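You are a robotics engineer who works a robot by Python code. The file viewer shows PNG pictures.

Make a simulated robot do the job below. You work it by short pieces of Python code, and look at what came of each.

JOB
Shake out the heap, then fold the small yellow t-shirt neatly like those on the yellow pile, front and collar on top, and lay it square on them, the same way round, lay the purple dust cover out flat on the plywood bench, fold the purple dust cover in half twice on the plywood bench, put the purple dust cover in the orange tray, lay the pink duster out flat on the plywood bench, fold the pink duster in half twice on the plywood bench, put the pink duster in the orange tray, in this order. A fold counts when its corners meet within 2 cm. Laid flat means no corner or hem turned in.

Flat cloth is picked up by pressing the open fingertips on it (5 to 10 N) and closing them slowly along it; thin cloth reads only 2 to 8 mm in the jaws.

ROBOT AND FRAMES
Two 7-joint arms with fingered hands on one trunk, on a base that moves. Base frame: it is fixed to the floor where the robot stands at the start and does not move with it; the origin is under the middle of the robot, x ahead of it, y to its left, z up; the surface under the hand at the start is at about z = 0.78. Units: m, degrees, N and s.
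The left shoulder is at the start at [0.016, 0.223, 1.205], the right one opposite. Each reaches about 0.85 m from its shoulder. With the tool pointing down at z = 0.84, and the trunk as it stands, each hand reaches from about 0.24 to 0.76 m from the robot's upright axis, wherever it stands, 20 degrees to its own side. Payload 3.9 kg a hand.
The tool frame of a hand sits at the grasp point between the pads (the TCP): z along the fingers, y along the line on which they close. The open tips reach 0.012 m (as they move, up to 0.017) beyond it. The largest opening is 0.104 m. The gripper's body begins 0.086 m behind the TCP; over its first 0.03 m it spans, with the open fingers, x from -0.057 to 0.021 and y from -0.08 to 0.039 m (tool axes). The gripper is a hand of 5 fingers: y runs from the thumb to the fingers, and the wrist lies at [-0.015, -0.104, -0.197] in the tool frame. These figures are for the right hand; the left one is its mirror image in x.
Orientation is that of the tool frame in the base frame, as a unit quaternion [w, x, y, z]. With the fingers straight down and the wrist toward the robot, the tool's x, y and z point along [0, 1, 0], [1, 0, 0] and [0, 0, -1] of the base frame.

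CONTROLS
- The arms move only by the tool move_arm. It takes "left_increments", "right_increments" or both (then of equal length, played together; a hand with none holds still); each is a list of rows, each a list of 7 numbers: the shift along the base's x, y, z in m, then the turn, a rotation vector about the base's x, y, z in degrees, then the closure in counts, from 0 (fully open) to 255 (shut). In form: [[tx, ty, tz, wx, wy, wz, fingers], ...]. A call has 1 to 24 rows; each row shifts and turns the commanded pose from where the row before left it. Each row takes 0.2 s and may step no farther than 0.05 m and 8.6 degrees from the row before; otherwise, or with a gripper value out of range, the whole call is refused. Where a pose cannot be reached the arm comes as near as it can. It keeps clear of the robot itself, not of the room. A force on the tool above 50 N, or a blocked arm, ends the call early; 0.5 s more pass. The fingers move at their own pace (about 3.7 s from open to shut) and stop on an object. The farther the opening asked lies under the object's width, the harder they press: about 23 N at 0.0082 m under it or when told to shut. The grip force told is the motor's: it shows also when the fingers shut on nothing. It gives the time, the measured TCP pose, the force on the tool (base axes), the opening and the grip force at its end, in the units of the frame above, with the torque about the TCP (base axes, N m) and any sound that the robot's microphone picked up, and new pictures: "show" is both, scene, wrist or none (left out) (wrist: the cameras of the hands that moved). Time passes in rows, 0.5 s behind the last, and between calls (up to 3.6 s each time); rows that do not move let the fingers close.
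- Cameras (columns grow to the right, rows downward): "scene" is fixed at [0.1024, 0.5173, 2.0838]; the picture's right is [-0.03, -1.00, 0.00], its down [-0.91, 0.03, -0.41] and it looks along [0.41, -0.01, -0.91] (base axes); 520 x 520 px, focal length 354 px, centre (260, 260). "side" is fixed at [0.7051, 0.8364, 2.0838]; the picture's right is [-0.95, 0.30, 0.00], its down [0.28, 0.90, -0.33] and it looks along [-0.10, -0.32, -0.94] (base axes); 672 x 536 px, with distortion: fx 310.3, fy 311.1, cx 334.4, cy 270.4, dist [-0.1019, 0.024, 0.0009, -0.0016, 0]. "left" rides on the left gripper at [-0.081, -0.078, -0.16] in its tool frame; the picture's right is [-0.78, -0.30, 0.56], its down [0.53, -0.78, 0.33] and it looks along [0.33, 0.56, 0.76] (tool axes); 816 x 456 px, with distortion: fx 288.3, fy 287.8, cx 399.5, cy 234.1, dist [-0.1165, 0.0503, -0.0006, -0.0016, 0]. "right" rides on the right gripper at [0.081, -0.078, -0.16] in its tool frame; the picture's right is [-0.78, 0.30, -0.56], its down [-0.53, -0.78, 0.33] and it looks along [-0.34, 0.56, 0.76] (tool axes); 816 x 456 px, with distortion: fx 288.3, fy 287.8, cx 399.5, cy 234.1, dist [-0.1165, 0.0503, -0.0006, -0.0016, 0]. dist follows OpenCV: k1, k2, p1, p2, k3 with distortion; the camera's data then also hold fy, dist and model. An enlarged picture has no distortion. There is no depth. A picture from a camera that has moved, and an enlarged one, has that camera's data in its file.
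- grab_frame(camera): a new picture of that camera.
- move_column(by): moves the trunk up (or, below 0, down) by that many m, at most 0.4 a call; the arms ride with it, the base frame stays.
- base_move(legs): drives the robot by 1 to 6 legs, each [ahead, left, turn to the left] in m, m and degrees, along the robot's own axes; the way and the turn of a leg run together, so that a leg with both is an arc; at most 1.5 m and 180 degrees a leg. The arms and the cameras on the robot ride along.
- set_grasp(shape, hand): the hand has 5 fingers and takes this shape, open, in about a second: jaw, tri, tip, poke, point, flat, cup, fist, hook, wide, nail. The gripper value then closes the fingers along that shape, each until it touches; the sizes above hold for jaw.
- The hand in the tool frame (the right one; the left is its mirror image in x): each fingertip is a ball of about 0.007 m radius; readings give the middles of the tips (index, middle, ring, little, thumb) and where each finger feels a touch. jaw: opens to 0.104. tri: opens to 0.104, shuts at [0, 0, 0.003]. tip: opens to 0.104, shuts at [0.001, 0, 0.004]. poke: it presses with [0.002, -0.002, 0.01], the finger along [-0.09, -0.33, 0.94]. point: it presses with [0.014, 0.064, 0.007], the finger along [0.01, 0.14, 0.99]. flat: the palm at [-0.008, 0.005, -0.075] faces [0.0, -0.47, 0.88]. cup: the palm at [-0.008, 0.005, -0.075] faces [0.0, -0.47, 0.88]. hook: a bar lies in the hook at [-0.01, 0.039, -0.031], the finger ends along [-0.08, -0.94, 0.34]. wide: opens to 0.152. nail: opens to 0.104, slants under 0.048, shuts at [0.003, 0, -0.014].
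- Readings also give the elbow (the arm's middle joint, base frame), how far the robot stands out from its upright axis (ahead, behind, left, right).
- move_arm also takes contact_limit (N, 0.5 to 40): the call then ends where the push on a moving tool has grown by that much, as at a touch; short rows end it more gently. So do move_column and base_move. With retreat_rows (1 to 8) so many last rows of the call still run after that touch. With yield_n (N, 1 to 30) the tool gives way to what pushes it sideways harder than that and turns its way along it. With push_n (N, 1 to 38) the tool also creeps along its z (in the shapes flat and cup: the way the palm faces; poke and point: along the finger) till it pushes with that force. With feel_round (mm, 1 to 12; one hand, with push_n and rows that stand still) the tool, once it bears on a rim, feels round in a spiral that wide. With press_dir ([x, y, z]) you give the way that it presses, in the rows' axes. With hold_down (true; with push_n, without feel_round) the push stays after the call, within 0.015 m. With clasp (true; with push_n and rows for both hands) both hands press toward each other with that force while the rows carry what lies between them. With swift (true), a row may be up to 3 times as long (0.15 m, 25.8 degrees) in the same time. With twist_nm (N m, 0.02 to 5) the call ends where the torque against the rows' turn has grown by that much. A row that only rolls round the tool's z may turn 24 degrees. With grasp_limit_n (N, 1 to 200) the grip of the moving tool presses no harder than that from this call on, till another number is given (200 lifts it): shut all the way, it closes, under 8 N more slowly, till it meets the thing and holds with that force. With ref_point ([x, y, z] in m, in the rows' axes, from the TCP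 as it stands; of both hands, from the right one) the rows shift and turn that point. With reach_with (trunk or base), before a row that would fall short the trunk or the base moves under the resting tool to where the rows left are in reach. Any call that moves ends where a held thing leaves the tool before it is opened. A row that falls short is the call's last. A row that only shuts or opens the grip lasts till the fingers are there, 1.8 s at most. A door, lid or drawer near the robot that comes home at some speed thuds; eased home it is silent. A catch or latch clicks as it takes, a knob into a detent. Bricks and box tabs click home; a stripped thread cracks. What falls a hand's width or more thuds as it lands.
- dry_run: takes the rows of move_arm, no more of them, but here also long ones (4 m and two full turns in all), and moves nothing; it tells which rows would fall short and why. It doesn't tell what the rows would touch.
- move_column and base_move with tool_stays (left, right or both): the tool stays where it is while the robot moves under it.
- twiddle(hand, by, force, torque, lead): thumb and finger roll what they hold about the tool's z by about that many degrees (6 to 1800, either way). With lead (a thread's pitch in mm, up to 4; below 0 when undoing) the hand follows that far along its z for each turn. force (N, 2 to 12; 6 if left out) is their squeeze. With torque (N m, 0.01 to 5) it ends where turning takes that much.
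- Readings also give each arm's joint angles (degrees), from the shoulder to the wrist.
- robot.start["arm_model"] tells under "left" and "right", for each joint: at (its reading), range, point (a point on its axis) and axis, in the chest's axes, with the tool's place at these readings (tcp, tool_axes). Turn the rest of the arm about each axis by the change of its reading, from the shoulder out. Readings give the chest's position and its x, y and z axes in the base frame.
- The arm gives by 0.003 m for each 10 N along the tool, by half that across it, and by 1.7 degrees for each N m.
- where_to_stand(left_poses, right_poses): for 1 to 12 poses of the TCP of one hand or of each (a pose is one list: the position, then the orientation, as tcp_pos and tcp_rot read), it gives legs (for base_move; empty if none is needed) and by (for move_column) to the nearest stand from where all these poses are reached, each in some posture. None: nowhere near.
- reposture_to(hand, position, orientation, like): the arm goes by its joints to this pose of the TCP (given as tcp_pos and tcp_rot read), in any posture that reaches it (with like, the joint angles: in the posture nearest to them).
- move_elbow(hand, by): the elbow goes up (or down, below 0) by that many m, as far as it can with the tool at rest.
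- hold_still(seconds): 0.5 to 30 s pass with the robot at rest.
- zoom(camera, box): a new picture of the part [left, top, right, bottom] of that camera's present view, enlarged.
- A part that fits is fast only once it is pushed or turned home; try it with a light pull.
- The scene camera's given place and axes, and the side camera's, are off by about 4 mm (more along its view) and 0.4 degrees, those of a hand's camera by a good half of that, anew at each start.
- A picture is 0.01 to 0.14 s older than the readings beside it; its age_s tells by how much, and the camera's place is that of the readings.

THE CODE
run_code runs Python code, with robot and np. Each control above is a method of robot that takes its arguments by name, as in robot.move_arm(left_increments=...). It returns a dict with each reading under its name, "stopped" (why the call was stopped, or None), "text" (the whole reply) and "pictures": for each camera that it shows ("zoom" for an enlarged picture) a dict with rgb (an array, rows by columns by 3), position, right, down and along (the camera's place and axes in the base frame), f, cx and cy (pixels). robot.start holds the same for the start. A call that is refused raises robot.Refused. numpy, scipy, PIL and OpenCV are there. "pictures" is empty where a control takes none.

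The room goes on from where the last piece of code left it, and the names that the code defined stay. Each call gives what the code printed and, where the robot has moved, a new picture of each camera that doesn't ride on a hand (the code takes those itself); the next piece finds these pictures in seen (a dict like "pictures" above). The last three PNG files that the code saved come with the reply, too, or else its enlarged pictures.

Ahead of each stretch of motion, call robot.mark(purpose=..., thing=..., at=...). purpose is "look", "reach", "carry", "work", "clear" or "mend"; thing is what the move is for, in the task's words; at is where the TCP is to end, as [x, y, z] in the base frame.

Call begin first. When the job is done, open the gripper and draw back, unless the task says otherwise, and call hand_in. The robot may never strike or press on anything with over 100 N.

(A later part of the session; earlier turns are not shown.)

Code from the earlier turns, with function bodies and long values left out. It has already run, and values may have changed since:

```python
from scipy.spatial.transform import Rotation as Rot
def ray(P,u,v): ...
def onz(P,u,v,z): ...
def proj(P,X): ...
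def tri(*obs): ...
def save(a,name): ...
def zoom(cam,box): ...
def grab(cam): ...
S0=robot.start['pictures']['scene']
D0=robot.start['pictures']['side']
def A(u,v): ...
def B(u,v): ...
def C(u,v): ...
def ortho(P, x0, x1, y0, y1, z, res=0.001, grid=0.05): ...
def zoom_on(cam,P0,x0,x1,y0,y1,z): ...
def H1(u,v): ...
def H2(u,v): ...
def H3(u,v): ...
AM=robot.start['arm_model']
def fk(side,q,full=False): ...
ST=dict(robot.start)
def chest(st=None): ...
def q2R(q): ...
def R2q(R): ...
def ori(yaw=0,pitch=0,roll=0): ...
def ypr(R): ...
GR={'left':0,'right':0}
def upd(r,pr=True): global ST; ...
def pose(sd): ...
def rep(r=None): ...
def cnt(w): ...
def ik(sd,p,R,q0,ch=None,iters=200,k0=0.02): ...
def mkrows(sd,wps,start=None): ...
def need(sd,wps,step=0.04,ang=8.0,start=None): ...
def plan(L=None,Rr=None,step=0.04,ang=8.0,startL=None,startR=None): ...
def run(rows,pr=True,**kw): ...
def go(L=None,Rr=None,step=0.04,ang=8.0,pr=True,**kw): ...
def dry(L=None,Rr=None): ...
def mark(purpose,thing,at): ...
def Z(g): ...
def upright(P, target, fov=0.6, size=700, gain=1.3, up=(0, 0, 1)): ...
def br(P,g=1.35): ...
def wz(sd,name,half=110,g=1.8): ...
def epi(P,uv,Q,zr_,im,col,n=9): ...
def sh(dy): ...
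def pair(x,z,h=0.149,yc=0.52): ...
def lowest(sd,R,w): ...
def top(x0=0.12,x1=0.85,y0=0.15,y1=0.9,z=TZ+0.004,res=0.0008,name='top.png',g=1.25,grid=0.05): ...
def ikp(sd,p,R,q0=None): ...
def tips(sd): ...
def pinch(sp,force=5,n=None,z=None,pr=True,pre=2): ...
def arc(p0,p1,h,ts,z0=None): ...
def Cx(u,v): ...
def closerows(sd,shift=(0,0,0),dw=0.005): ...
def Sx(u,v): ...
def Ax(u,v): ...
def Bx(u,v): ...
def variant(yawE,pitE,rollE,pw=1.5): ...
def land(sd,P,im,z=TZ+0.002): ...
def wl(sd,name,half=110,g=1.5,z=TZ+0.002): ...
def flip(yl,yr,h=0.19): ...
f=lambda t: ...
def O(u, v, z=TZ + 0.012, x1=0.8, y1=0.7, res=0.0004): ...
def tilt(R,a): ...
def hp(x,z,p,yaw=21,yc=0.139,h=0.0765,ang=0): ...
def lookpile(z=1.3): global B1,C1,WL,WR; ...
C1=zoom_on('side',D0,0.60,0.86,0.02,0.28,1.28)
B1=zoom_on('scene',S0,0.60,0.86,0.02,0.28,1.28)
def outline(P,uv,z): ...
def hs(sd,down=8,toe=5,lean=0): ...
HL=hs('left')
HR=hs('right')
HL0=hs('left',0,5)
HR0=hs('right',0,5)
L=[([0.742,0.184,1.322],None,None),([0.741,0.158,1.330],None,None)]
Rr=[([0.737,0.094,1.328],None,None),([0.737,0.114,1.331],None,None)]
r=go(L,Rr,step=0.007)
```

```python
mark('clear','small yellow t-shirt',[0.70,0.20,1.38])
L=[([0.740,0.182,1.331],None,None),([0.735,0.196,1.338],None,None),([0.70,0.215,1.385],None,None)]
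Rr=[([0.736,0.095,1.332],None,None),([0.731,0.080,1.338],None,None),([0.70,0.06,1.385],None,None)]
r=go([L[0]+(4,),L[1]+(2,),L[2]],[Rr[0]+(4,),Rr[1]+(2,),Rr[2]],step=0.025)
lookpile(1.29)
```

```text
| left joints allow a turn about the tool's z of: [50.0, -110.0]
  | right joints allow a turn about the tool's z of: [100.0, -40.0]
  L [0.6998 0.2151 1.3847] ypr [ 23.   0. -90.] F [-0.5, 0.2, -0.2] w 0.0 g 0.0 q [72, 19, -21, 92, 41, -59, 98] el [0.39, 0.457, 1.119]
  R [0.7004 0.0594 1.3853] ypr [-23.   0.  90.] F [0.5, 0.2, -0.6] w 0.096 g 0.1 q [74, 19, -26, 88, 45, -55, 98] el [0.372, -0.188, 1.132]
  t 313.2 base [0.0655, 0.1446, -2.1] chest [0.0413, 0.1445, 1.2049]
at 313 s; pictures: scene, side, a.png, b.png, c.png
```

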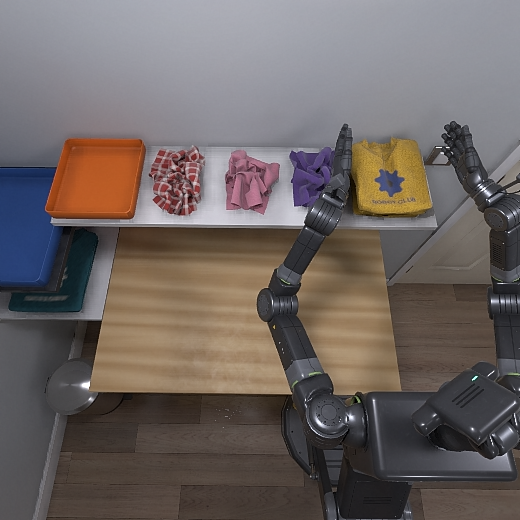

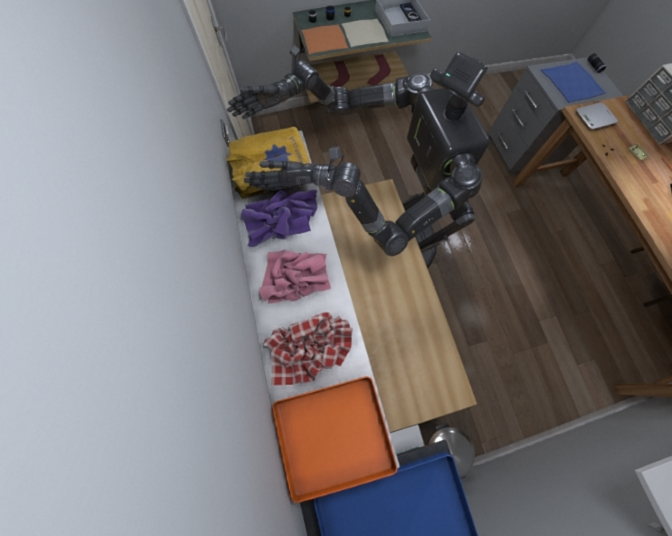

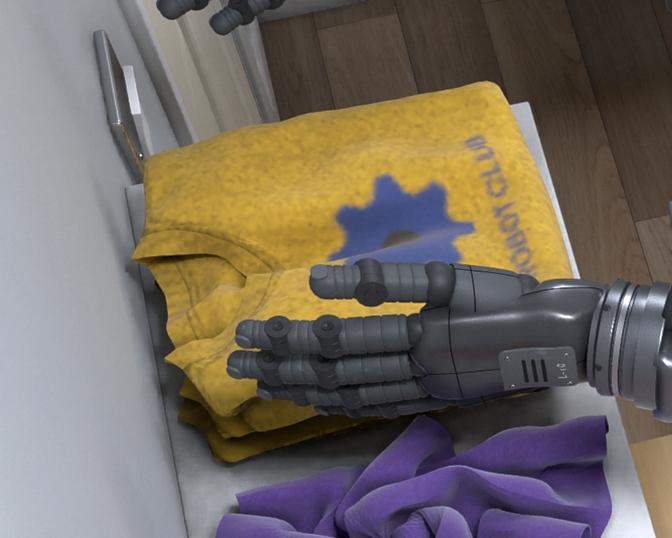

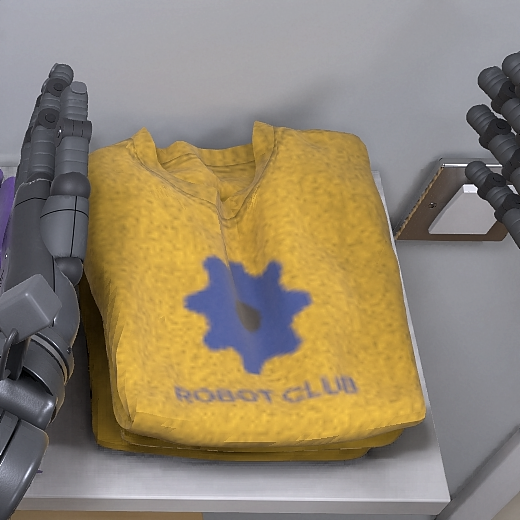

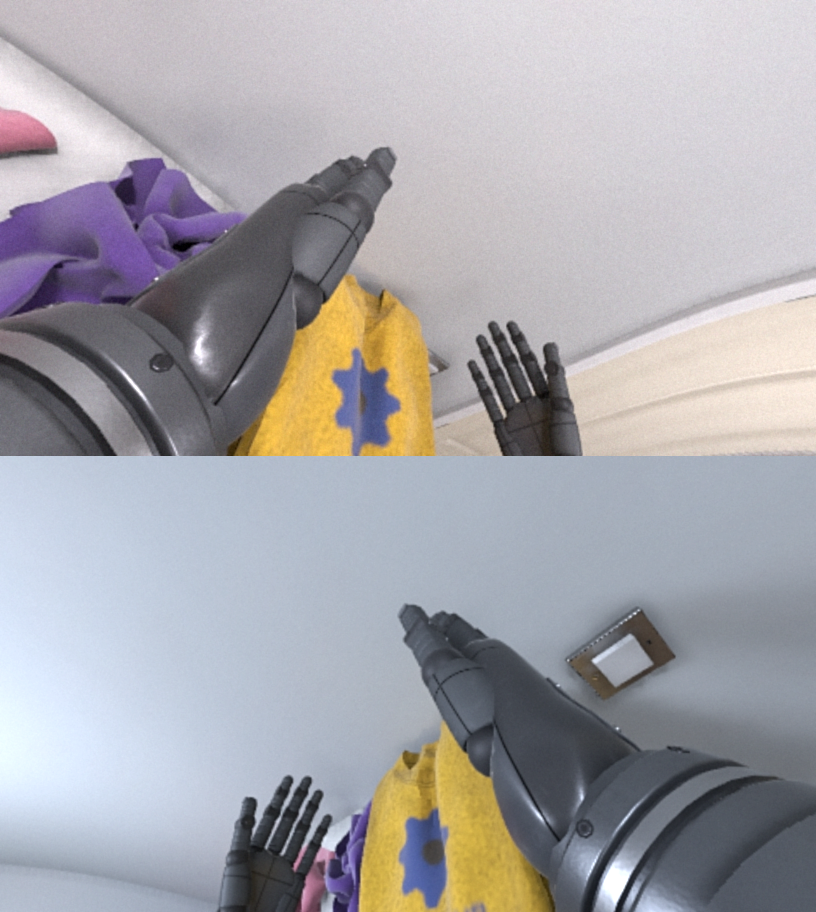

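```python
pts={'colL':((165,358),(143,128)),'colR':((132,257),(256,122)),'neckridge':((246,274),(219,196)),'neckridge2':((280,270),(222,228)),'backneck':((217,287),(182,141)),'shR':((146,160),(360,137)),'logoR':((383,176),(311,297))}
for k,(a,b) in pts.items(): print(k,tri((C1,*a),(B1,*b)))
C2=zoom_on('side',D0,0.68,0.86,0.08,0.26,1.29);save(br(C2,1.4),'a.png')
z=zoom('right',[330,250,480,456]);save(br(z,1.4),'b.png')
P=top(0.5,0.9,-0.06,0.34,z=1.285,res=0.0005,name='c.png',grid=0.02)
```

```text
colL (array([0.8343, 0.1883, 1.2849]), [0.0004, 0.0004])
colR (array([0.8397, 0.108 , 1.2824]), [0.0007, 0.0007])
neckridge (array([0.775, 0.145, 1.285]), [0.0017, 0.0017])
neckridge2 (array([0.7546, 0.1435, 1.2781]), [0.0027, 0.0027])
backneck (array([0.7901, 0.1788, 1.3207]), [0.0009, 0.0009])
shR (array([0.8167, 0.0441, 1.29  ]), [0.0001, 0.0001])
logoR (array([0.679 , 0.1085, 1.2988]), [0.0001, 0.0001])
at 313 s; pictures: a.png, b.png, c.png
```

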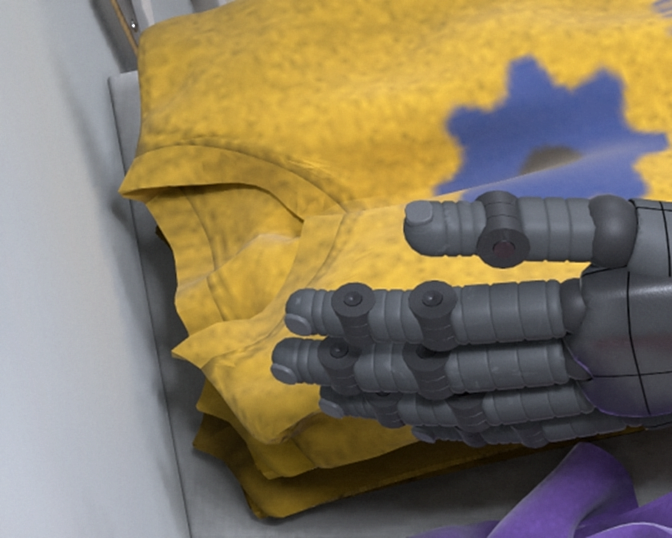

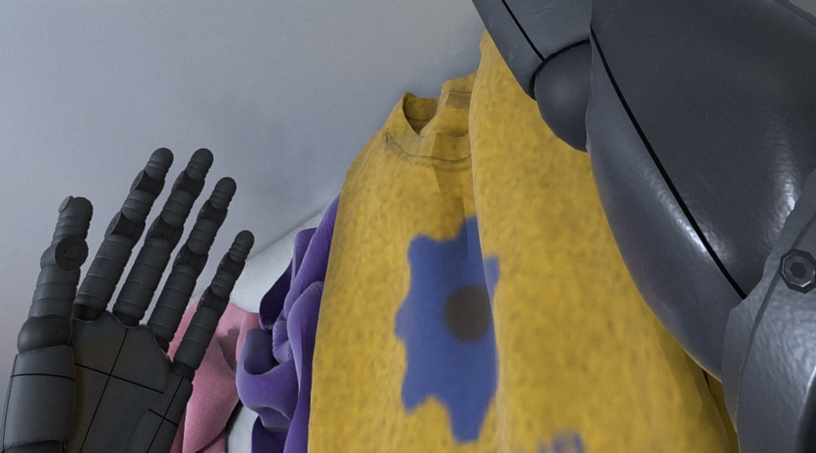

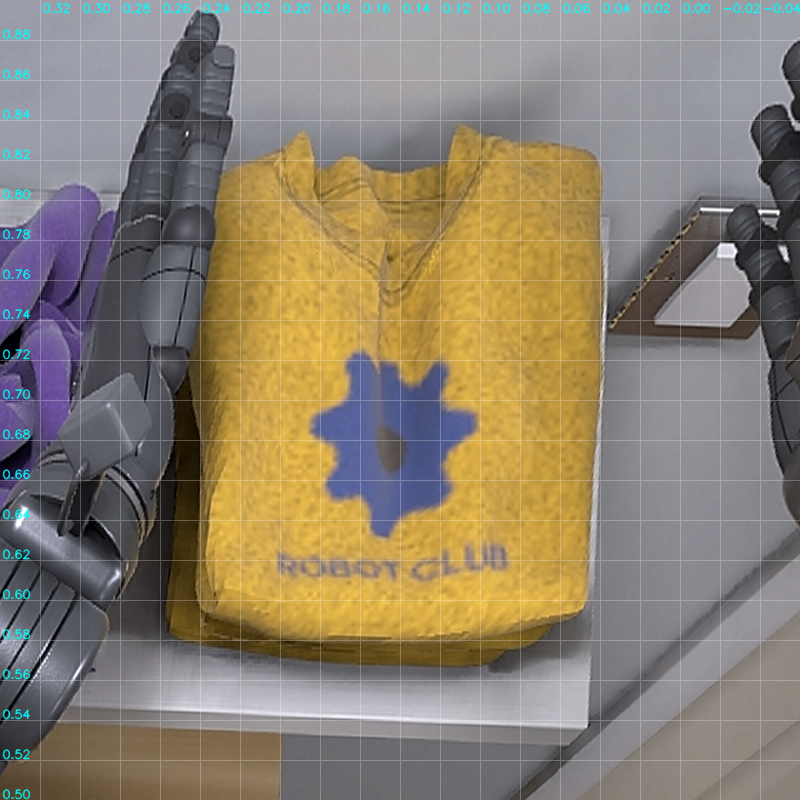

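```python
import cv2
from scipy.ndimage import gaussian_filter, uniform_filter
def sweep(PA,PB,x0,x1,y0,y1,zs,res=0.001,win=21):
    sc=[]
    for z in zs:
        ims=[]
        for P in (PA,PB):
            im=np.asarray(ortho(P,x0,x1,y0,y1,z,res,None)).astype(np.float32).mean(2)
            im=gaussian_filter(im,0.8);im=im-gaussian_filter(im,4);ims.append(im)
        a,b=ims;sc.append(uniform_filter(a*b,win)/np.sqrt(uniform_filter(a*a,win)*uniform_filter(b*b,win)+1e-6))
    sc=np.array(sc);sc=gaussian_filter(sc,(0.7,2,2));return np.array(zs)[sc.argmax(0)],sc.max(0)
try:
    zs=np.arange(1.255,1.33,0.001)
    Hm,Q=sweep(C1,B1,0.58,0.85,0.03,0.26,zs)
    np.set_printoptions(linewidth=200)
    print(np.where(Q>0.35,(Hm-1.259)*1000,-1)[10::15,5::10].round().astype(int))
except Exception as e: print('err',e)
```

```text
[[-1 -1 68 -1 -1 27 -1 -1 -1 15 14 10  9 10 27 27 24 -4 -1 17 15 -1 -1]
 [-1 -1 37 -1 -1 19 -1 -1 -1 -1 12 10  9 29 28 28 35 35 34 -1 -1 -1 -1]
 [23 -1 -1 -1 -1 31 31 31 30 61 19  9  9  9 27 37 37 35 34 -1 -1 -1 -1]
 [60 19 -1 -1 -1 -1 -1 28 28 -1 26 24 17 22 23 39 40 -1 62 -1 -1 -1 -1]
 [-1 65 -1 -1 -1 -1 -1 -1 34 32 -1 16 -1 -1 34 -1 45 46 -1 -1 -1 -1 -1]
 [-1 -1 40 -1 -1 -1 -1 -1 35 34 34 -1 -1 31 -1 43 45 46 46 47 -1 -1 -1]
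 [48 -1 -1 -1 -1 -1 -1 -1 -1 -1 34 -1 -1 25 61 42 42 42 46 -1 -1 -1 -1]
 [45 67 26 -1 -1 -1 -1 -1 -1 64  4 45 19  2 39 40 40 40 41 -1 -1 33 33]
 [65 65 -1  9 -1 -1 -1 -1 -1  0 -1 -4 23 32 39 39 -2  2 38 38 -1 34 35]
 [64 63 70 -1 -1 -1 -1  6 -1 -1  1 -1 24 36 37 39  2  2 37 38 -1 -1 34]
 [64 -1 -1 -1 -1 -1 -1 67 67 -1 29 26 35 36 37 39 39 39 37 -1 -1 31 32]
 [-1 -1 -1 -1 -1 -1 71 70 69 -1 31 21 21 34 38 39 40 38 -1 -1 -1 30 31]
 [-1 -1 -1 -1 -1 -1 -1 -1 -1 -1 29 22 21 34 34 39 -1 -1 34 47 -1 30 30]
 [68 -1 49 46 -1 -1 66 65 -1 29 27 22 22 32 33 38 -1 -1 32 33 -1 30 30]
 [56 52 51 -1 -1 -1 -1 -1 37 28 25 23 23 -1 -1 37 -1 -1 32 33 -1 29 29]
 [-1 23 -1 -1 -1 -1 -1 33 32 31 30 29 28 -1 35 36 35 33 33 -1 29 28 29]
 [45  2 -1 -1 -1 -1 -1 34 34 33 33 33 32 33 33 34 33 -1 -1 30 30 31 31]
 [ 6  3  6 51 49 48 38 39 38 38 38 -1 -1 -1 -1 -1 -1  0  1  1 30 31 -1]]
at 313 s; pictures: none, as the robot has not moved
```

```python
PL=hs('left',4,24,-90);PR=hs('right',4,24,-90)
tl=np.array([[-0.012,0.096,-0.024],[0.011,0.106,-0.019],[0.031,0.096,-0.024],[0.055,0.075,-0.035],[-0.042,0.056,-0.047]])
print((np.array([0.738,0.212,1.224])+tl@PL.T).round(3));print((np.array([0.735,0.068,1.224])+(tl*[-1,1,1])@PR.T).round(3))
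L=[([0.733,0.212,1.272],PL,None),([0.738,0.212,1.224],None,None)]
Rr=[([0.73,0.068,1.272],PR,None),([0.735,0.068,1.224],None,None)]
dry(L,Rr)
```

```text
[[0.804 0.169 1.285]
 [0.824 0.186 1.285]
 [0.822 0.209 1.285]
 [0.81  0.24  1.287]
 [0.75  0.161 1.29 ]]
[[0.801 0.111 1.285]
 [0.821 0.094 1.285]
 [0.819 0.071 1.285]
 [0.807 0.04  1.287]
 [0.747 0.119 1.29 ]]
every row is in reach
at 313 s; pictures: scene, side
```

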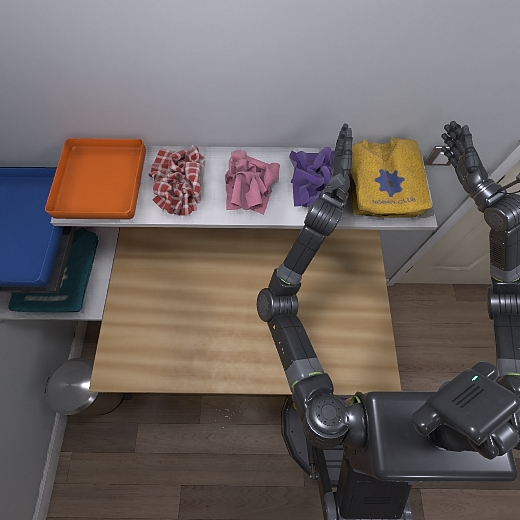

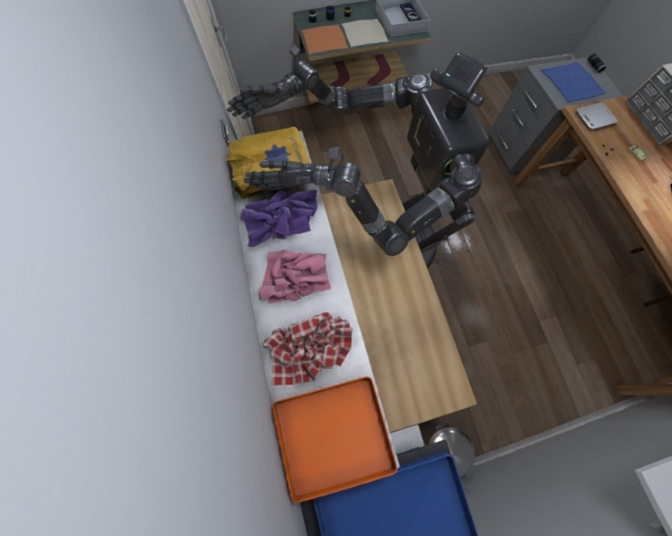

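```python
mark('work','small yellow t-shirt',[0.727,0.212,1.224])
r=go([([0.724,0.212,1.272],PL,None)],[([0.722,0.068,1.272],PR,None)],step=0.025,pr=False);print(r['stopped'])
if not r['stopped']:
    r=go([([0.728,0.212,1.223],None,None)],[([0.726,0.068,1.223],None,None)],step=0.01,contact_limit=5)
    C1=zoom_on('side',D0,0.58,0.87,0.0,0.3,1.29);save(br(C1,1.25),'c.png')
    mark('clear','small yellow t-shirt',[0.70,0.212,1.30])
    r=go([([0.728,0.212,1.26],None,None),([0.70,0.212,1.30],None,None)],[([0.726,0.068,1.26],None,None),([0.70,0.062,1.30],None,None)],step=0.02)
    C1=zoom_on('side',D0,0.58,0.87,0.0,0.3,1.29);save(br(C1,1.25),'a.png')
    B1=zoom_on('scene',S0,0.58,0.87,0.0,0.45,1.28);save(br(B1,1.25),'b.png')
```

```text
None
  | left joints allow a turn about the tool's z of: [70.0, -110.0]
  | right joints allow a turn about the tool's z of: [100.0, -60.0]
  L [0.7282 0.2118 1.2233] ypr [-24.  24.  -0.] F [-0.6, -0.1, 0.5] w 0.0 g 0.1 q [87, 25, -51, 78, 52, -68, 23] el [0.395, 0.477, 1.193]
  R [0.7256 0.0685 1.223 ] ypr [24. 24.  0.] F [0.7, 0.0, 0.3] w 0.096 g 0.1 q [90, 21, -56, 75, 55, -65, 22] el [0.378, -0.195, 1.206]
  t 318.6 base [0.0655, 0.1446, -2.1] chest [0.042, 0.1445, 1.2043]
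  | left joints allow a turn about the tool's z of: [70.0, -110.0]
  | right joints allow a turn about the tool's z of: [100.0, -60.0]
  L [0.7005 0.212  1.2996] ypr [-24.  24.  -0.] F [-0.5, -0.5, 0.2] w 0.0 g 0.0 q [95, 24, -50, 77, 56, -76, 23] el [0.396, 0.472, 1.239]
  R [0.6998 0.0623 1.3001] ypr [24. 24. -0.] F [0.6, 0.1, -0.3] w 0.096 g 0.1 q [97, 20, -53, 73, 59, -72, 21] el [0.376, -0.191, 1.249]
  t 320.0 base [0.0655, 0.1446, -2.1] chest [0.0412, 0.1444, 1.2058]
at 320 s; pictures: scene, side, c.png, a.png, b.png
```

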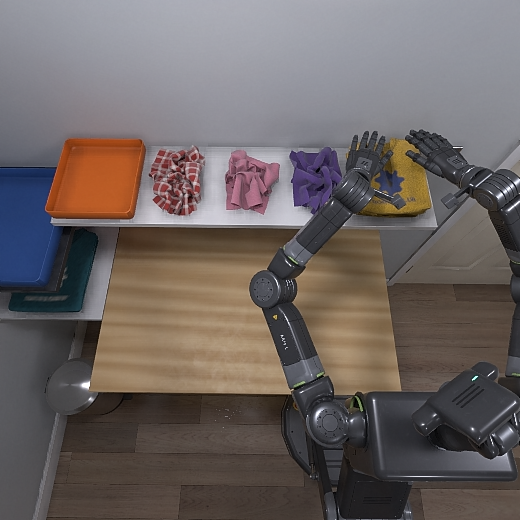

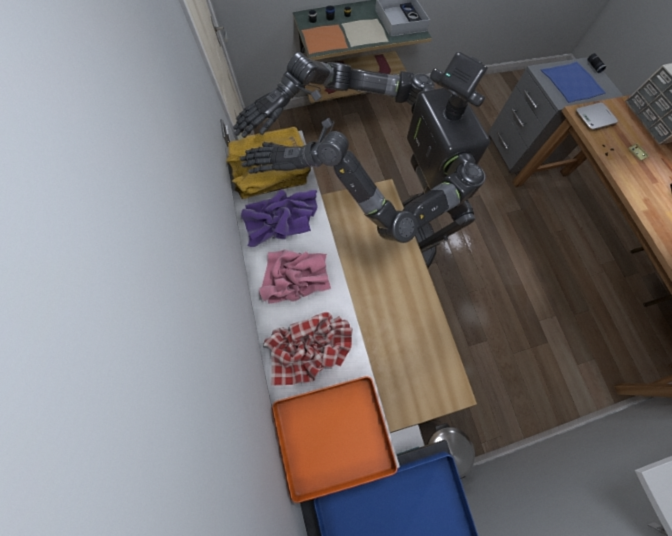

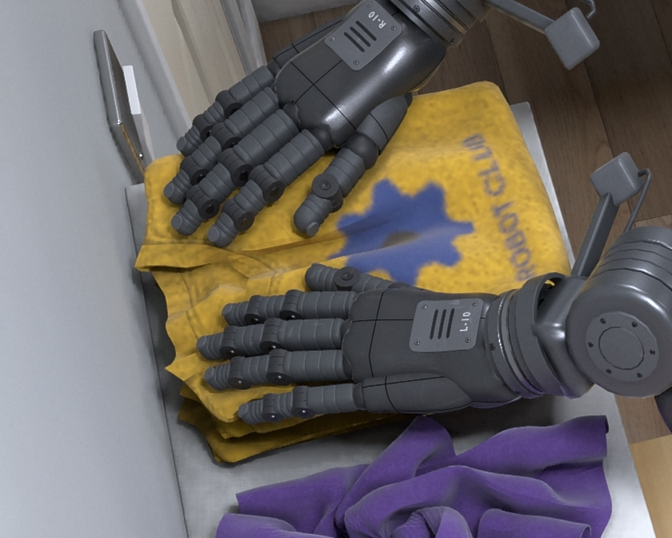

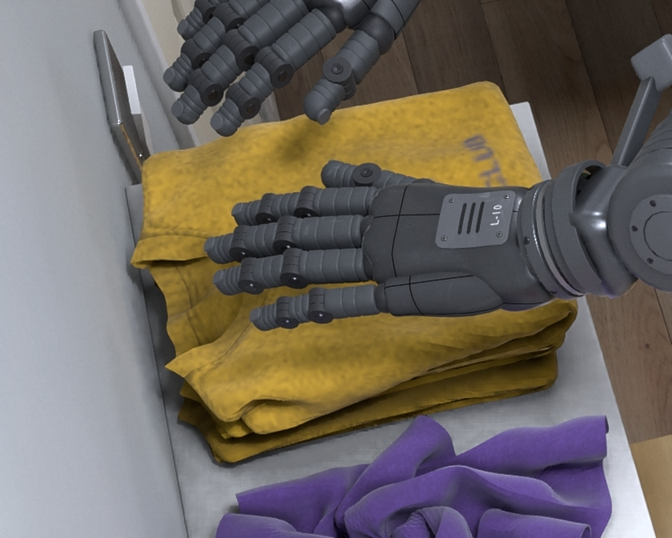

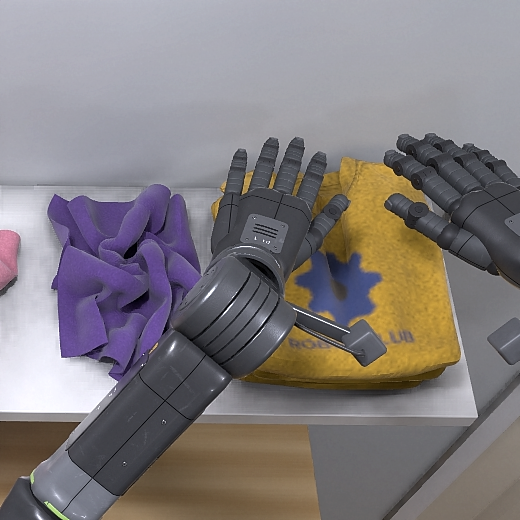

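```python
CP=zoom_on('side',D0,0.58,0.85,0.25,0.43,1.26);save(br(CP,1.7),'a.png')
BP=zoom_on('scene',S0,0.58,0.85,0.24,0.44,1.26);save(br(BP,1.7),'b.png')
P2=dict(P);P2['rgb']=br(P,1.6).astype(np.uint8)
print(S0['rgb'].shape)
im=cv2.resize(S0['rgb'][135:230,275:360],None,fx=7,fy=7,interpolation=cv2.INTER_CUBIC);save(np.clip(im*1.5,0,255),'c.png')
```

```text
(520, 520, 3)
at 320 s; pictures: a.png, b.png, c.png
```

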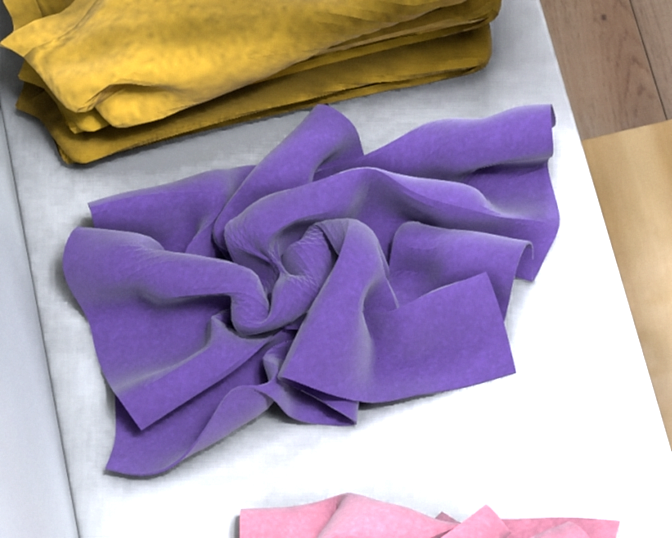

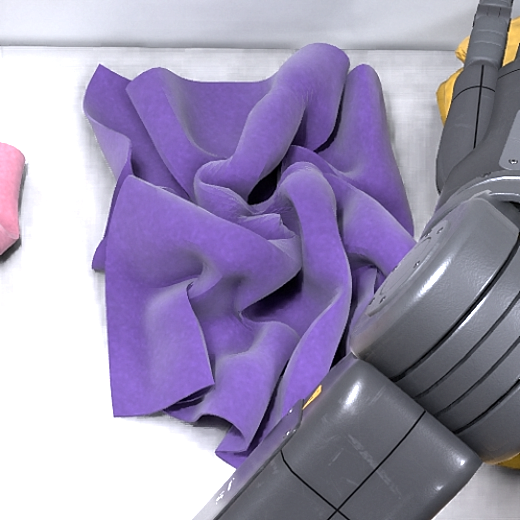

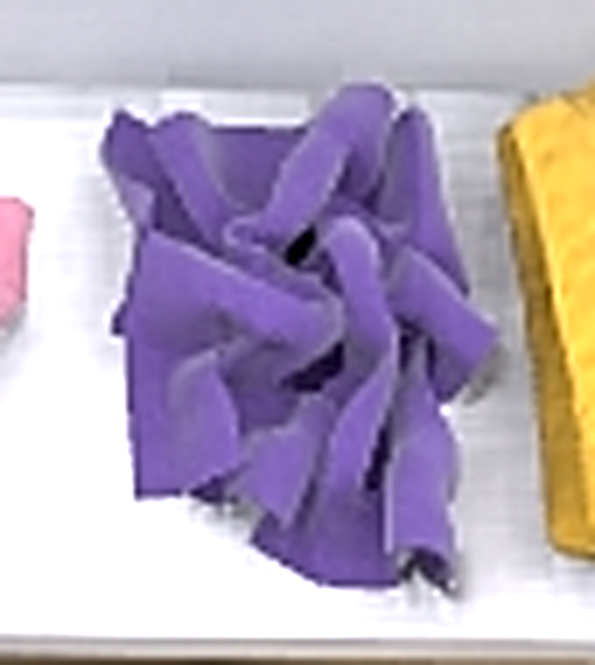

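```python
print('NL',tri((CP,515,373),(BP,113,416)))
print('NL fold',tri((CP,487,273),(BP,214,385)))
print('FL',tri((CP,105,470),(BP,100,65)))
print('NR approx',onz(CP,551,105,1.235),onz(CP,551,105,1.255))
for j in robot.start['arm_model']['left']['joints'] if isinstance(robot.start['arm_model']['left'],dict) and 'joints' in robot.start['arm_model']['left'] else []: print(j['range'])
```

```text
NL (array([0.6464, 0.404 , 1.2266]), [0.0009, 0.0009])
NL fold (array([0.6462, 0.3612, 1.2501]), [0.0009, 0.0009])
FL (array([0.8437, 0.3969, 1.2312]), [0.0011, 0.0011])
NR approx [0.5886 0.2719 1.235 ] [0.5914 0.2852 1.255 ]
at 320 s; pictures: none, as the robot has not moved
```

```python
print(AM['left']['range']);print(AM['right']['range'])
def chest_at(bx,by,hd=-2.1,dz=0):
    cp,cR=chest();b=np.array(ST['robot x, y, heading'])
    Rz=Rot.from_euler('z',hd-b[2],degrees=True).as_matrix()
    return np.array([bx,by,dz])+Rz@(cp-np.array([b[0],b[1],0])),Rz@cR
def ikb(sd,p,R,b,q0=None,pr=True):
    q,e,a_,pts=ik(sd,p,R,q0 if q0 is not None else ST[sd+'_joint angles'],ch=chest_at(*b),k0=0.01)
    if pr: print(sd[0],np.round(p,3),np.round(q).astype(int).tolist(),'err',round(e,3),round(a_,1),'el',pts[3].round(2),'wr',pts[5].round(2))
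    return q
for bx in (0.0,-0.05,-0.09):
  for dz in (0,0.07):
    print(bx,dz)
    for p in (10,25):
        ikb('left',[0.65,0.40,1.24],ori(-40,p),(bx,0.36,-2.1,dz));ikb('right',[0.595,0.285,1.24],ori(15,p+10),(bx,0.36,-2.1,dz))
```

```text
[[-66.0, 170.0], [-23.0, 147.0], [-147.0, 147.0], [2.0, 144.0], [-164.0, 164.0], [-115.0, 115.0], [-172.0, 172.0]]
[[-66.0, 170.0], [-23.0, 147.0], [-147.0, 147.0], [2.0, 144.0], [-164.0, 164.0], [-115.0, 115.0], [-172.0, 172.0]]
0.0 0
l [0.65 0.4  1.24] [97, 16, -53, 55, 73, -77, -2] err 0.0 0.0 el [0.34 0.64 1.25] wr [0.55 0.5  1.42]
r [0.595 0.285 1.24 ] [95, 24, -62, 89, 53, -78, 42] err 0.0 0.0 el [0.31 0.   1.24] wr [0.44 0.23 1.39]
l [0.65 0.4  1.24] [88, 24, -49, 73, 69, -64, 4] err 0.0 0.0 el [0.33 0.69 1.2 ] wr [0.52 0.53 1.37]
r [0.595 0.285 1.24 ] [87, 29, -59, 101, 37, -71, 49] err 0.0 0.0 el [ 0.3  -0.02  1.19] wr [0.41 0.22 1.34]
0.0 0.07
l [0.65 0.4  1.24] [89, 19, -55, 64, 70, -72, 1] err 0.0 0.0 el [0.34 0.66 1.27] wr [0.55 0.5  1.42]
r [0.595 0.285 1.24 ] [87, 27, -63, 95, 47, -75, 45] err 0.0 0.0 el [ 0.3  -0.01  1.26] wr [0.44 0.23 1.39]
l [0.65 0.4  1.24] [79, 27, -51, 79, 65, -59, 5] err 0.0 0.0 el [0.32 0.7  1.23] wr [0.52 0.53 1.37]
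r [0.595 0.285 1.24 ] [77, 30, -59, 105, 28, -68, 51] err 0.0 0.0 el [ 0.29 -0.03  1.21] wr [0.41 0.22 1.34]
-0.05 0
l [0.65 0.4  1.24] [103, 4, -48, 25, 71, -73, -19] err 0.0 0.0 el [0.29 0.57 1.29] wr [0.55 0.5  1.42]
r [0.595 0.285 1.24 ] [95, 19, -61, 75, 52, -73, 34] err 0.0 0.0 el [0.27 0.03 1.24] wr [0.44 0.23 1.39]
l [0.65 0.4  1.24] [91, 17, -47, 55, 70, -62, -8] err 0.0 0.0 el [0.29 0.65 1.22] wr [0.52 0.53 1.37]
r [0.595 0.285 1.24 ] [87, 24, -58, 89, 37, -64, 43] err 0.0 0.0 el [0.26 0.   1.19] wr [0.41 0.22 1.34]
-0.05 0.07
l [0.65 0.4  1.24] [93, 10, -52, 41, 70, -69, -13] err 0.0 0.0 el [0.3  0.61 1.3 ] wr [0.55 0.5  1.42]
r [0.595 0.285 1.24 ] [87, 22, -62, 81, 47, -70, 38] err 0.0 0.0 el [0.26 0.02 1.26] wr [0.44 0.23 1.39]
l [0.65 0.4  1.24] [82, 20, -49, 62, 68, -56, -6] err 0.0 0.0 el [0.29 0.66 1.24] wr [0.52 0.53 1.37]
r [0.595 0.285 1.24 ] [78, 26, -59, 93, 29, -61, 46] err 0.0 0.0 el [ 0.25 -0.01  1.22] wr [0.41 0.22 1.34]
-0.09 0
l [0.65 0.4  1.24] [105, 0, -51, 14, 74, -68, -26] err 0.026 1.7 el [0.25 0.55 1.3 ] wr [0.53 0.5  1.4 ]
r [0.595 0.285 1.24 ] [96, 14, -59, 62, 52, -69, 27] err 0.0 0.0 el [0.23 0.06 1.24] wr [0.44 0.23 1.39]
l [0.65 0.4  1.24] [96, 8, -44, 32, 72, -59, -22] err 0.0 0.0 el [0.26 0.6  1.25] wr [0.52 0.53 1.37]
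r [0.595 0.285 1.24 ] [88, 20, -58, 78, 38, -59, 37] err 0.0 0.0 el [0.23 0.02 1.2 ] wr [0.41 0.22 1.34]
-0.09 0.07
l [0.65 0.4  1.24] [99, 0, -51, 14, 75, -64, -28] err 0.01 0.6 el [0.26 0.55 1.33] wr [0.54 0.5  1.41]
r [0.595 0.285 1.24 ] [88, 17, -61, 69, 48, -65, 31] err 0.0 0.0 el [0.23 0.04 1.27] wr [0.44 0.23 1.39]
l [0.65 0.4  1.24] [87, 12, -46, 43, 71, -54, -19] err 0.0 0.0 el [0.26 0.62 1.26] wr [0.52 0.53 1.37]
r [0.595 0.285 1.24 ] [79, 22, -58, 82, 31, -55, 41] err 0.0 0.0 el [0.22 0.02 1.22] wr [0.41 0.22 1.34]
at 320 s; pictures: none, as the robot has not moved
```

```python
mark('reach','purple dust cover',[0.58,0.45,1.32])
r=go([([0.645,0.225,1.325],ori(-32,22),None)],[([0.62,0.03,1.325],ori(18,26),None)],step=0.03,pr=False);print(r['stopped'])
r=upd(robot.base_move(legs=[[-0.074,0.223,0]]),False);print(r['stopped'])
r=upd(robot.set_grasp(shape='jaw',hand='left'),False)
r=upd(robot.set_grasp(shape='jaw',hand='right'))
GR['left']=GR['right']=0
WL=grab('left');WR=grab('right')
save(np.vstack([br(WL,1.3),br(WR,1.3)]),'c.png')
C1=zoom_on('side',D0,0.58,0.87,0.0,0.3,1.29);save(br(C1,1.25),'a.png')
B1=zoom_on('scene',S0,0.56,0.87,0.0,0.45,1.27);save(br(B1,1.25),'b.png')
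```

```text
None
None
  L [0.5797 0.4542 1.3255] ypr [-32.  22.   0.] F [-0.3, -0.3, 0.2] w 0.0958 g 0.0 q [97, 27, -45, 83, 66, -83, 18] el [0.321, 0.723, 1.248]
  R [0.5552 0.2587 1.3249] ypr [18. 26.  0.] F [0.5, -0.1, -0.2] w 0.0996 g 0.0 q [99, 30, -51, 94, 58, -83, 36] el [0.286, -0.013, 1.254]
  t 325.5 base [-0.0028, 0.3729, -2.3] chest [-0.0242, 0.3738, 1.2047]
at 326 s; pictures: scene, side, c.png, a.png, b.png
```

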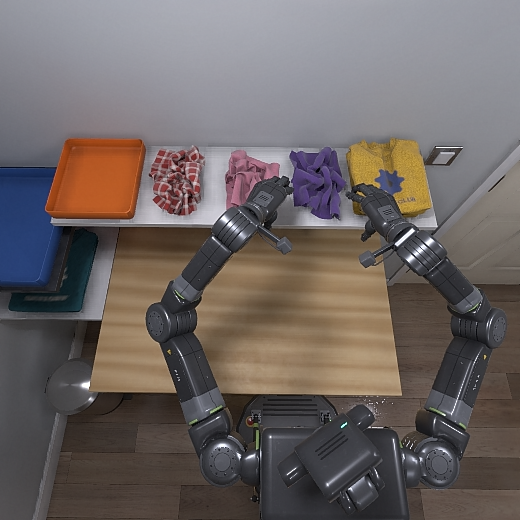

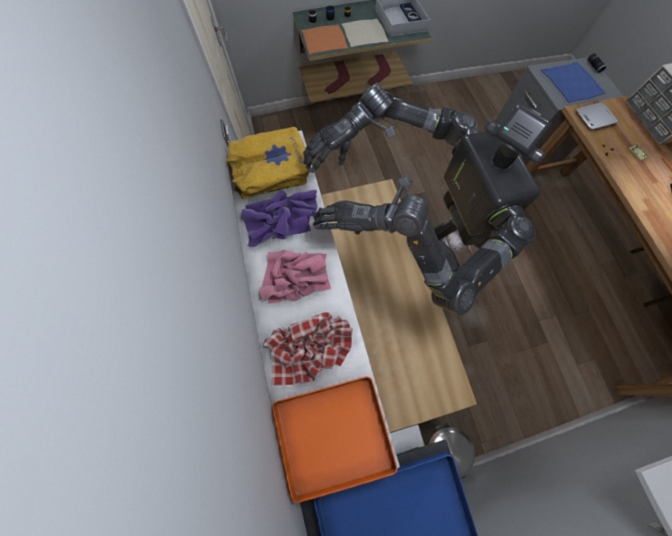

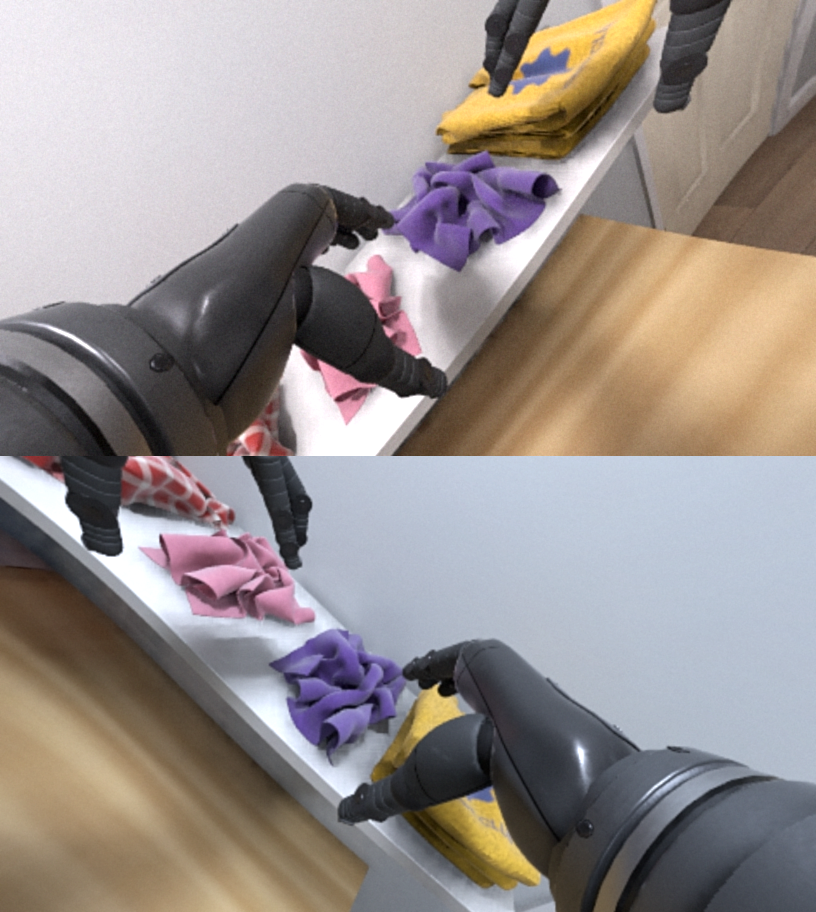

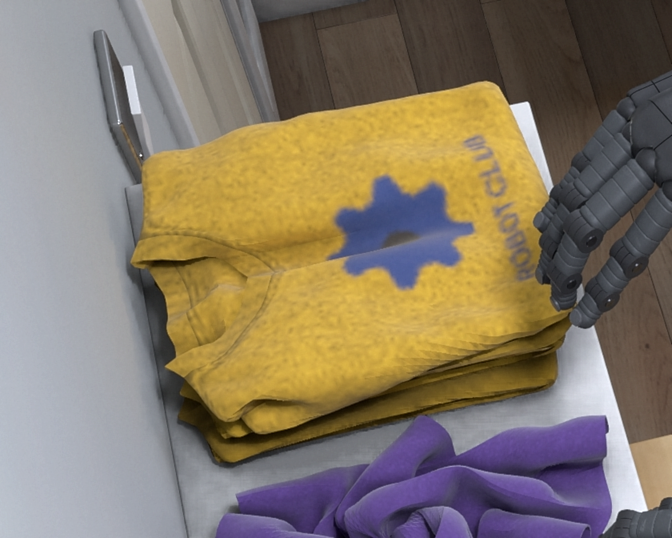

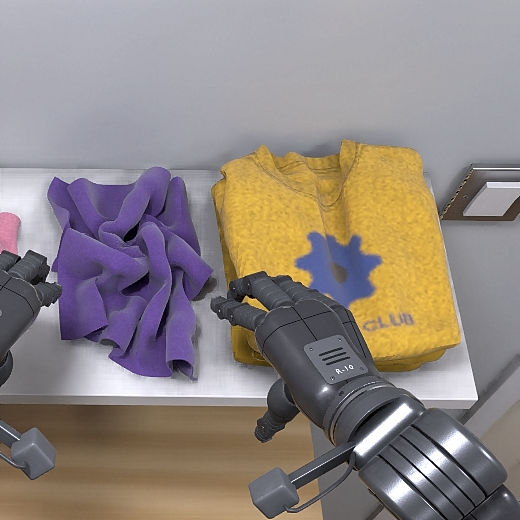

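```python
ZL=zoom('left',[430,140,590,280]);save(br(ZL,1.9),'a.png')
ZR=zoom('right',[250,170,410,320]);save(br(ZR,2.0),'b.png')
BP=zoom_on('scene',S0,0.57,0.70,0.25,0.41,1.24);save(br(BP,1.9),'c.png')
```

```text
at 328 s; pictures: a.png, b.png, c.png
```

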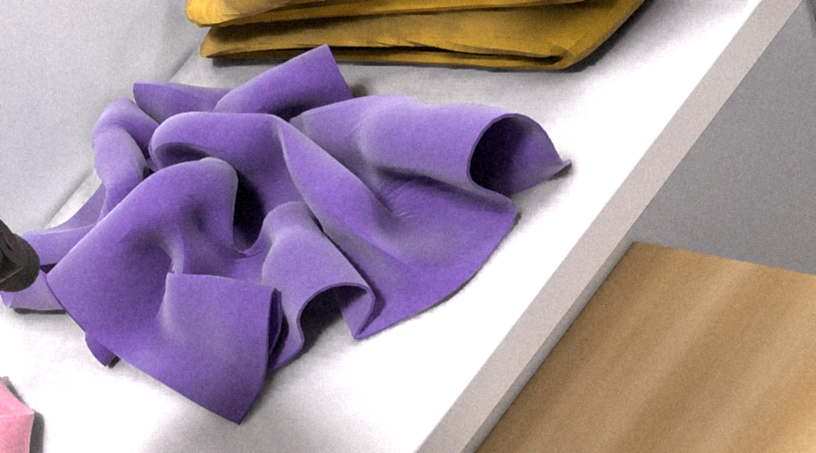

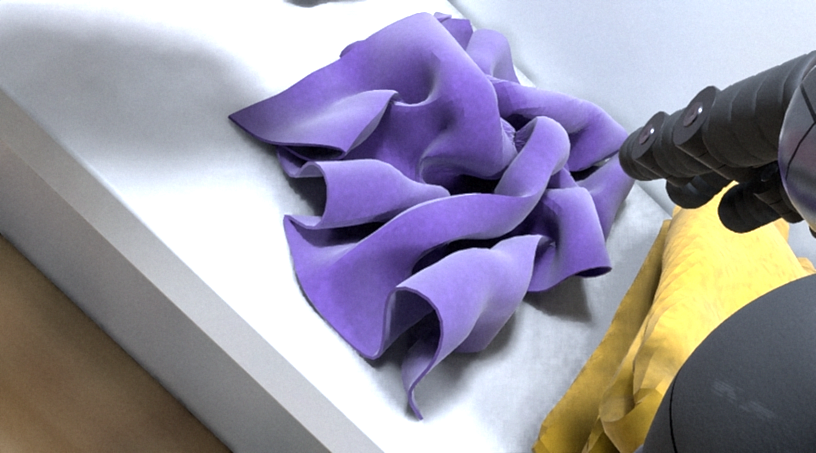

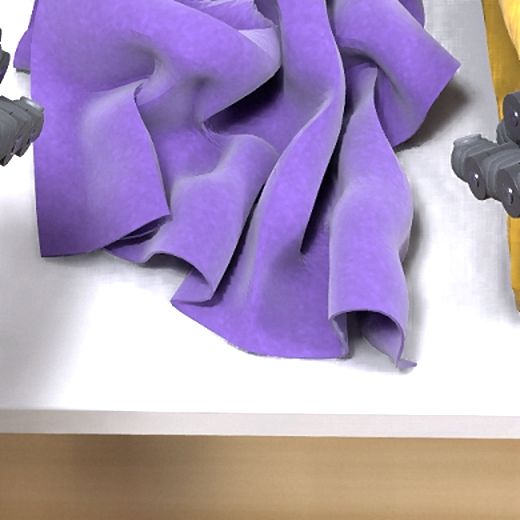

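```python
print('tip',tri((ZL,570,163),(ZR,421,419),(BP,415,365)))
print('top',tri((ZL,518,114),(ZR,412,288),(BP,365,311)))
print('left wall top',tri((ZL,478,135),(ZR,388,300),(BP,332,320)))
print('left foot',tri((ZL,515,208),(ZR,373,358),(BP,347,357)))
print('right wall mid',tri((ZL,548,135),(ZR,440,325),(BP,404,335)))
print('right wall low',tri((ZL,562,160),(ZR,411,392),(BP,397,362)))
print('NL',tri((ZL,239,423),(ZR,229,116),(BP,41,256)))
print('NL fold',tri((ZL,278,291),(ZR,345,150),(BP,170,216)))
print('NL left edge far',tri((ZL,47,275),(ZR,425,14)))
for uv in [(430,372),(455,350),(480,350),(510,310)]:
    print(uv,[onz(ZR,*uv,z).round(3).tolist() for z in (1.229,1.235,1.245)])
```

```text
tip (array([0.6044, 0.2732, 1.2193]), [0.0008, 0.0016, 0.0018])
top (array([0.5887, 0.3024, 1.2733]), [0.0031, 0.0003, 0.0032])
left wall top (array([0.5951, 0.3079, 1.2638]), [0.0052, 0.0048, 0.0041])
left foot (array([0.6053, 0.2986, 1.2253]), [0.0017, 0.001, 0.0022])
right wall mid (array([0.5924, 0.2895, 1.2585]), [0.0061, 0.0062, 0.0026])
right wall low (array([0.5981, 0.2825, 1.2316]), [0.0004, 0.0017, 0.0016])
NL (array([0.6539, 0.4022, 1.219 ]), [0.0016, 0.0017, 0.002])
NL fold (array([0.653 , 0.3592, 1.2436]), [0.0016, 0.002, 0.0018])
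NL left edge far (array([0.764 , 0.3935, 1.256 ]), [0.0018, 0.0018])
(430, 372) [[0.615, 0.281, 1.229], [0.609, 0.281, 1.235], [0.598, 0.282, 1.245]]
(455, 350) [[0.632, 0.279, 1.229], [0.625, 0.279, 1.235], [0.613, 0.28, 1.245]]
(480, 350) [[0.641, 0.272, 1.229], [0.634, 0.272, 1.235], [0.622, 0.273, 1.245]]
(510, 310) [[0.671, 0.272, 1.229], [0.663, 0.273, 1.235], [0.649, 0.274, 1.245]]
at 328 s; pictures: none, as the robot has not moved
```

```python
SZ=1.228
for nm,P_,uv in [('tip',BP,(415,365)),('tip',ZR,(421,419)),('tip',ZL,(570,163)),('lfoot',BP,(347,357)),('lfoot',ZR,(373,358)),('NL',BP,(41,256)),('NL',ZL,(239,423)),('NL',ZR,(229,116)),('under',BP,(105,248)),('pile',ZL,(570,68))]:
    print(nm,onz(P_,*uv,1.2295).round(4))
def fr(y,z):
    z=np.array(z,float);z/=np.linalg.norm(z);y=np.array(y,float);y-=z*(y@z);y/=np.linalg.norm(y);return np.stack([np.cross(y,z),y,z],1)
def digits(sd,p,R,w):
    m=-1 if sd=='left' else 1;h=w/2+0.007
    pts={'idx':[0.006,h,0.004],'mid':[-0.011,h,0.004],'ring':[-0.028,h,0],'lit':[-0.043,h,-0.014],'th':[0,-h,0.003],'ringPIP':[-0.031,0.028+h*0.6,-0.04],'litPIP':[-0.046,0.025+h*0.6,-0.05],'thIP':[0,-0.03-h*0.6,-0.022],'thB':[0,-0.061,-0.05],'wrist':[-0.015,-0.104,-0.197],'cam':[0.081,-0.078,-0.16]}
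    for k,v in pts.items(): print('  ',k,(np.array(p)+R@(np.array(v)*[m,1,1])).round(3),end='')
    print()
RG=fr((0.25,-0.88,0.38),(0.80,-0.08,-0.58));print(RG.round(2),ypr(RG))
pg=np.array([0.607,0.284,1.248]);digits('right',pg,RG,0.018)
b=(ST['robot x, y, heading'][0],ST['robot x, y, heading'][1],-2.3,0)
ikb('right',pg,RG,b)
LG=ori(-12,8);digits('left',[0.654,0.3955,1.243],LG,0.027);ikb('left',[0.654,0.3955,1.243],LG,b)
dry([([0.654,0.3955,1.27],LG,None),([0.654,0.3955,1.243],LG,None)],[([0.535,0.24,1.29],RG,None),(None,None,None)])
```

```text
tip [0.5964 0.2768 1.2295]
tip [0.5963 0.2731 1.2295]
tip [0.5968 0.2821 1.2295]
lfoot [0.6003 0.3    1.2295]
lfoot [0.6021 0.2978 1.2295]
NL [0.6448 0.4034 1.2295]
NL [0.6443 0.4059 1.2295]
NL [0.6431 0.396  1.2295]
under [0.6474 0.3805 1.2295]
pile [0.6196 0.2413 1.2295]
[[ 0.55  0.21  0.81]
 [ 0.46 -0.89 -0.08]
 [ 0.7   0.41 -0.59]] [-76.5614  24.4518  50.0068]
   idx [0.617 0.272 1.256]   mid [0.608 0.264 1.245]   ring [0.595 0.257 1.235]   lit [0.575 0.251 1.233]   th [0.606 0.298 1.24 ]   ringPIP [0.566 0.24  1.265]   litPIP [0.549 0.236 1.259]   thIP [0.581 0.321 1.244]   thB [0.554 0.342 1.252]   wrist [0.418 0.385 1.31 ]   cam [0.506 0.403 1.366]
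r [0.607 0.284 1.248] [75, -2, -48, 87, -27, -113, 98] err 0.0 0.0 el [0.33 0.16 1.12] wr [0.42 0.39 1.31]
   idx [0.673 0.385 1.242]   mid [0.677 0.402 1.242]   ring [0.68  0.419 1.246]   lit [0.681 0.434 1.26 ]   th [0.635 0.4   1.237]   ringPIP [0.694 0.419 1.288]   litPIP [0.693 0.434 1.298]   thIP [0.61  0.405 1.259]   thB [0.588 0.41  1.284]   wrist [0.53  0.437 1.424]   cam [0.54  0.337 1.391]
l [0.654 0.396 1.243] [101, 10, -62, 57, 56, -83, 32] err 0.0 0.0 el [0.34 0.62 1.27] wr [0.53 0.44 1.42]
every row is in reach
at 330 s; pictures: scene, side
```

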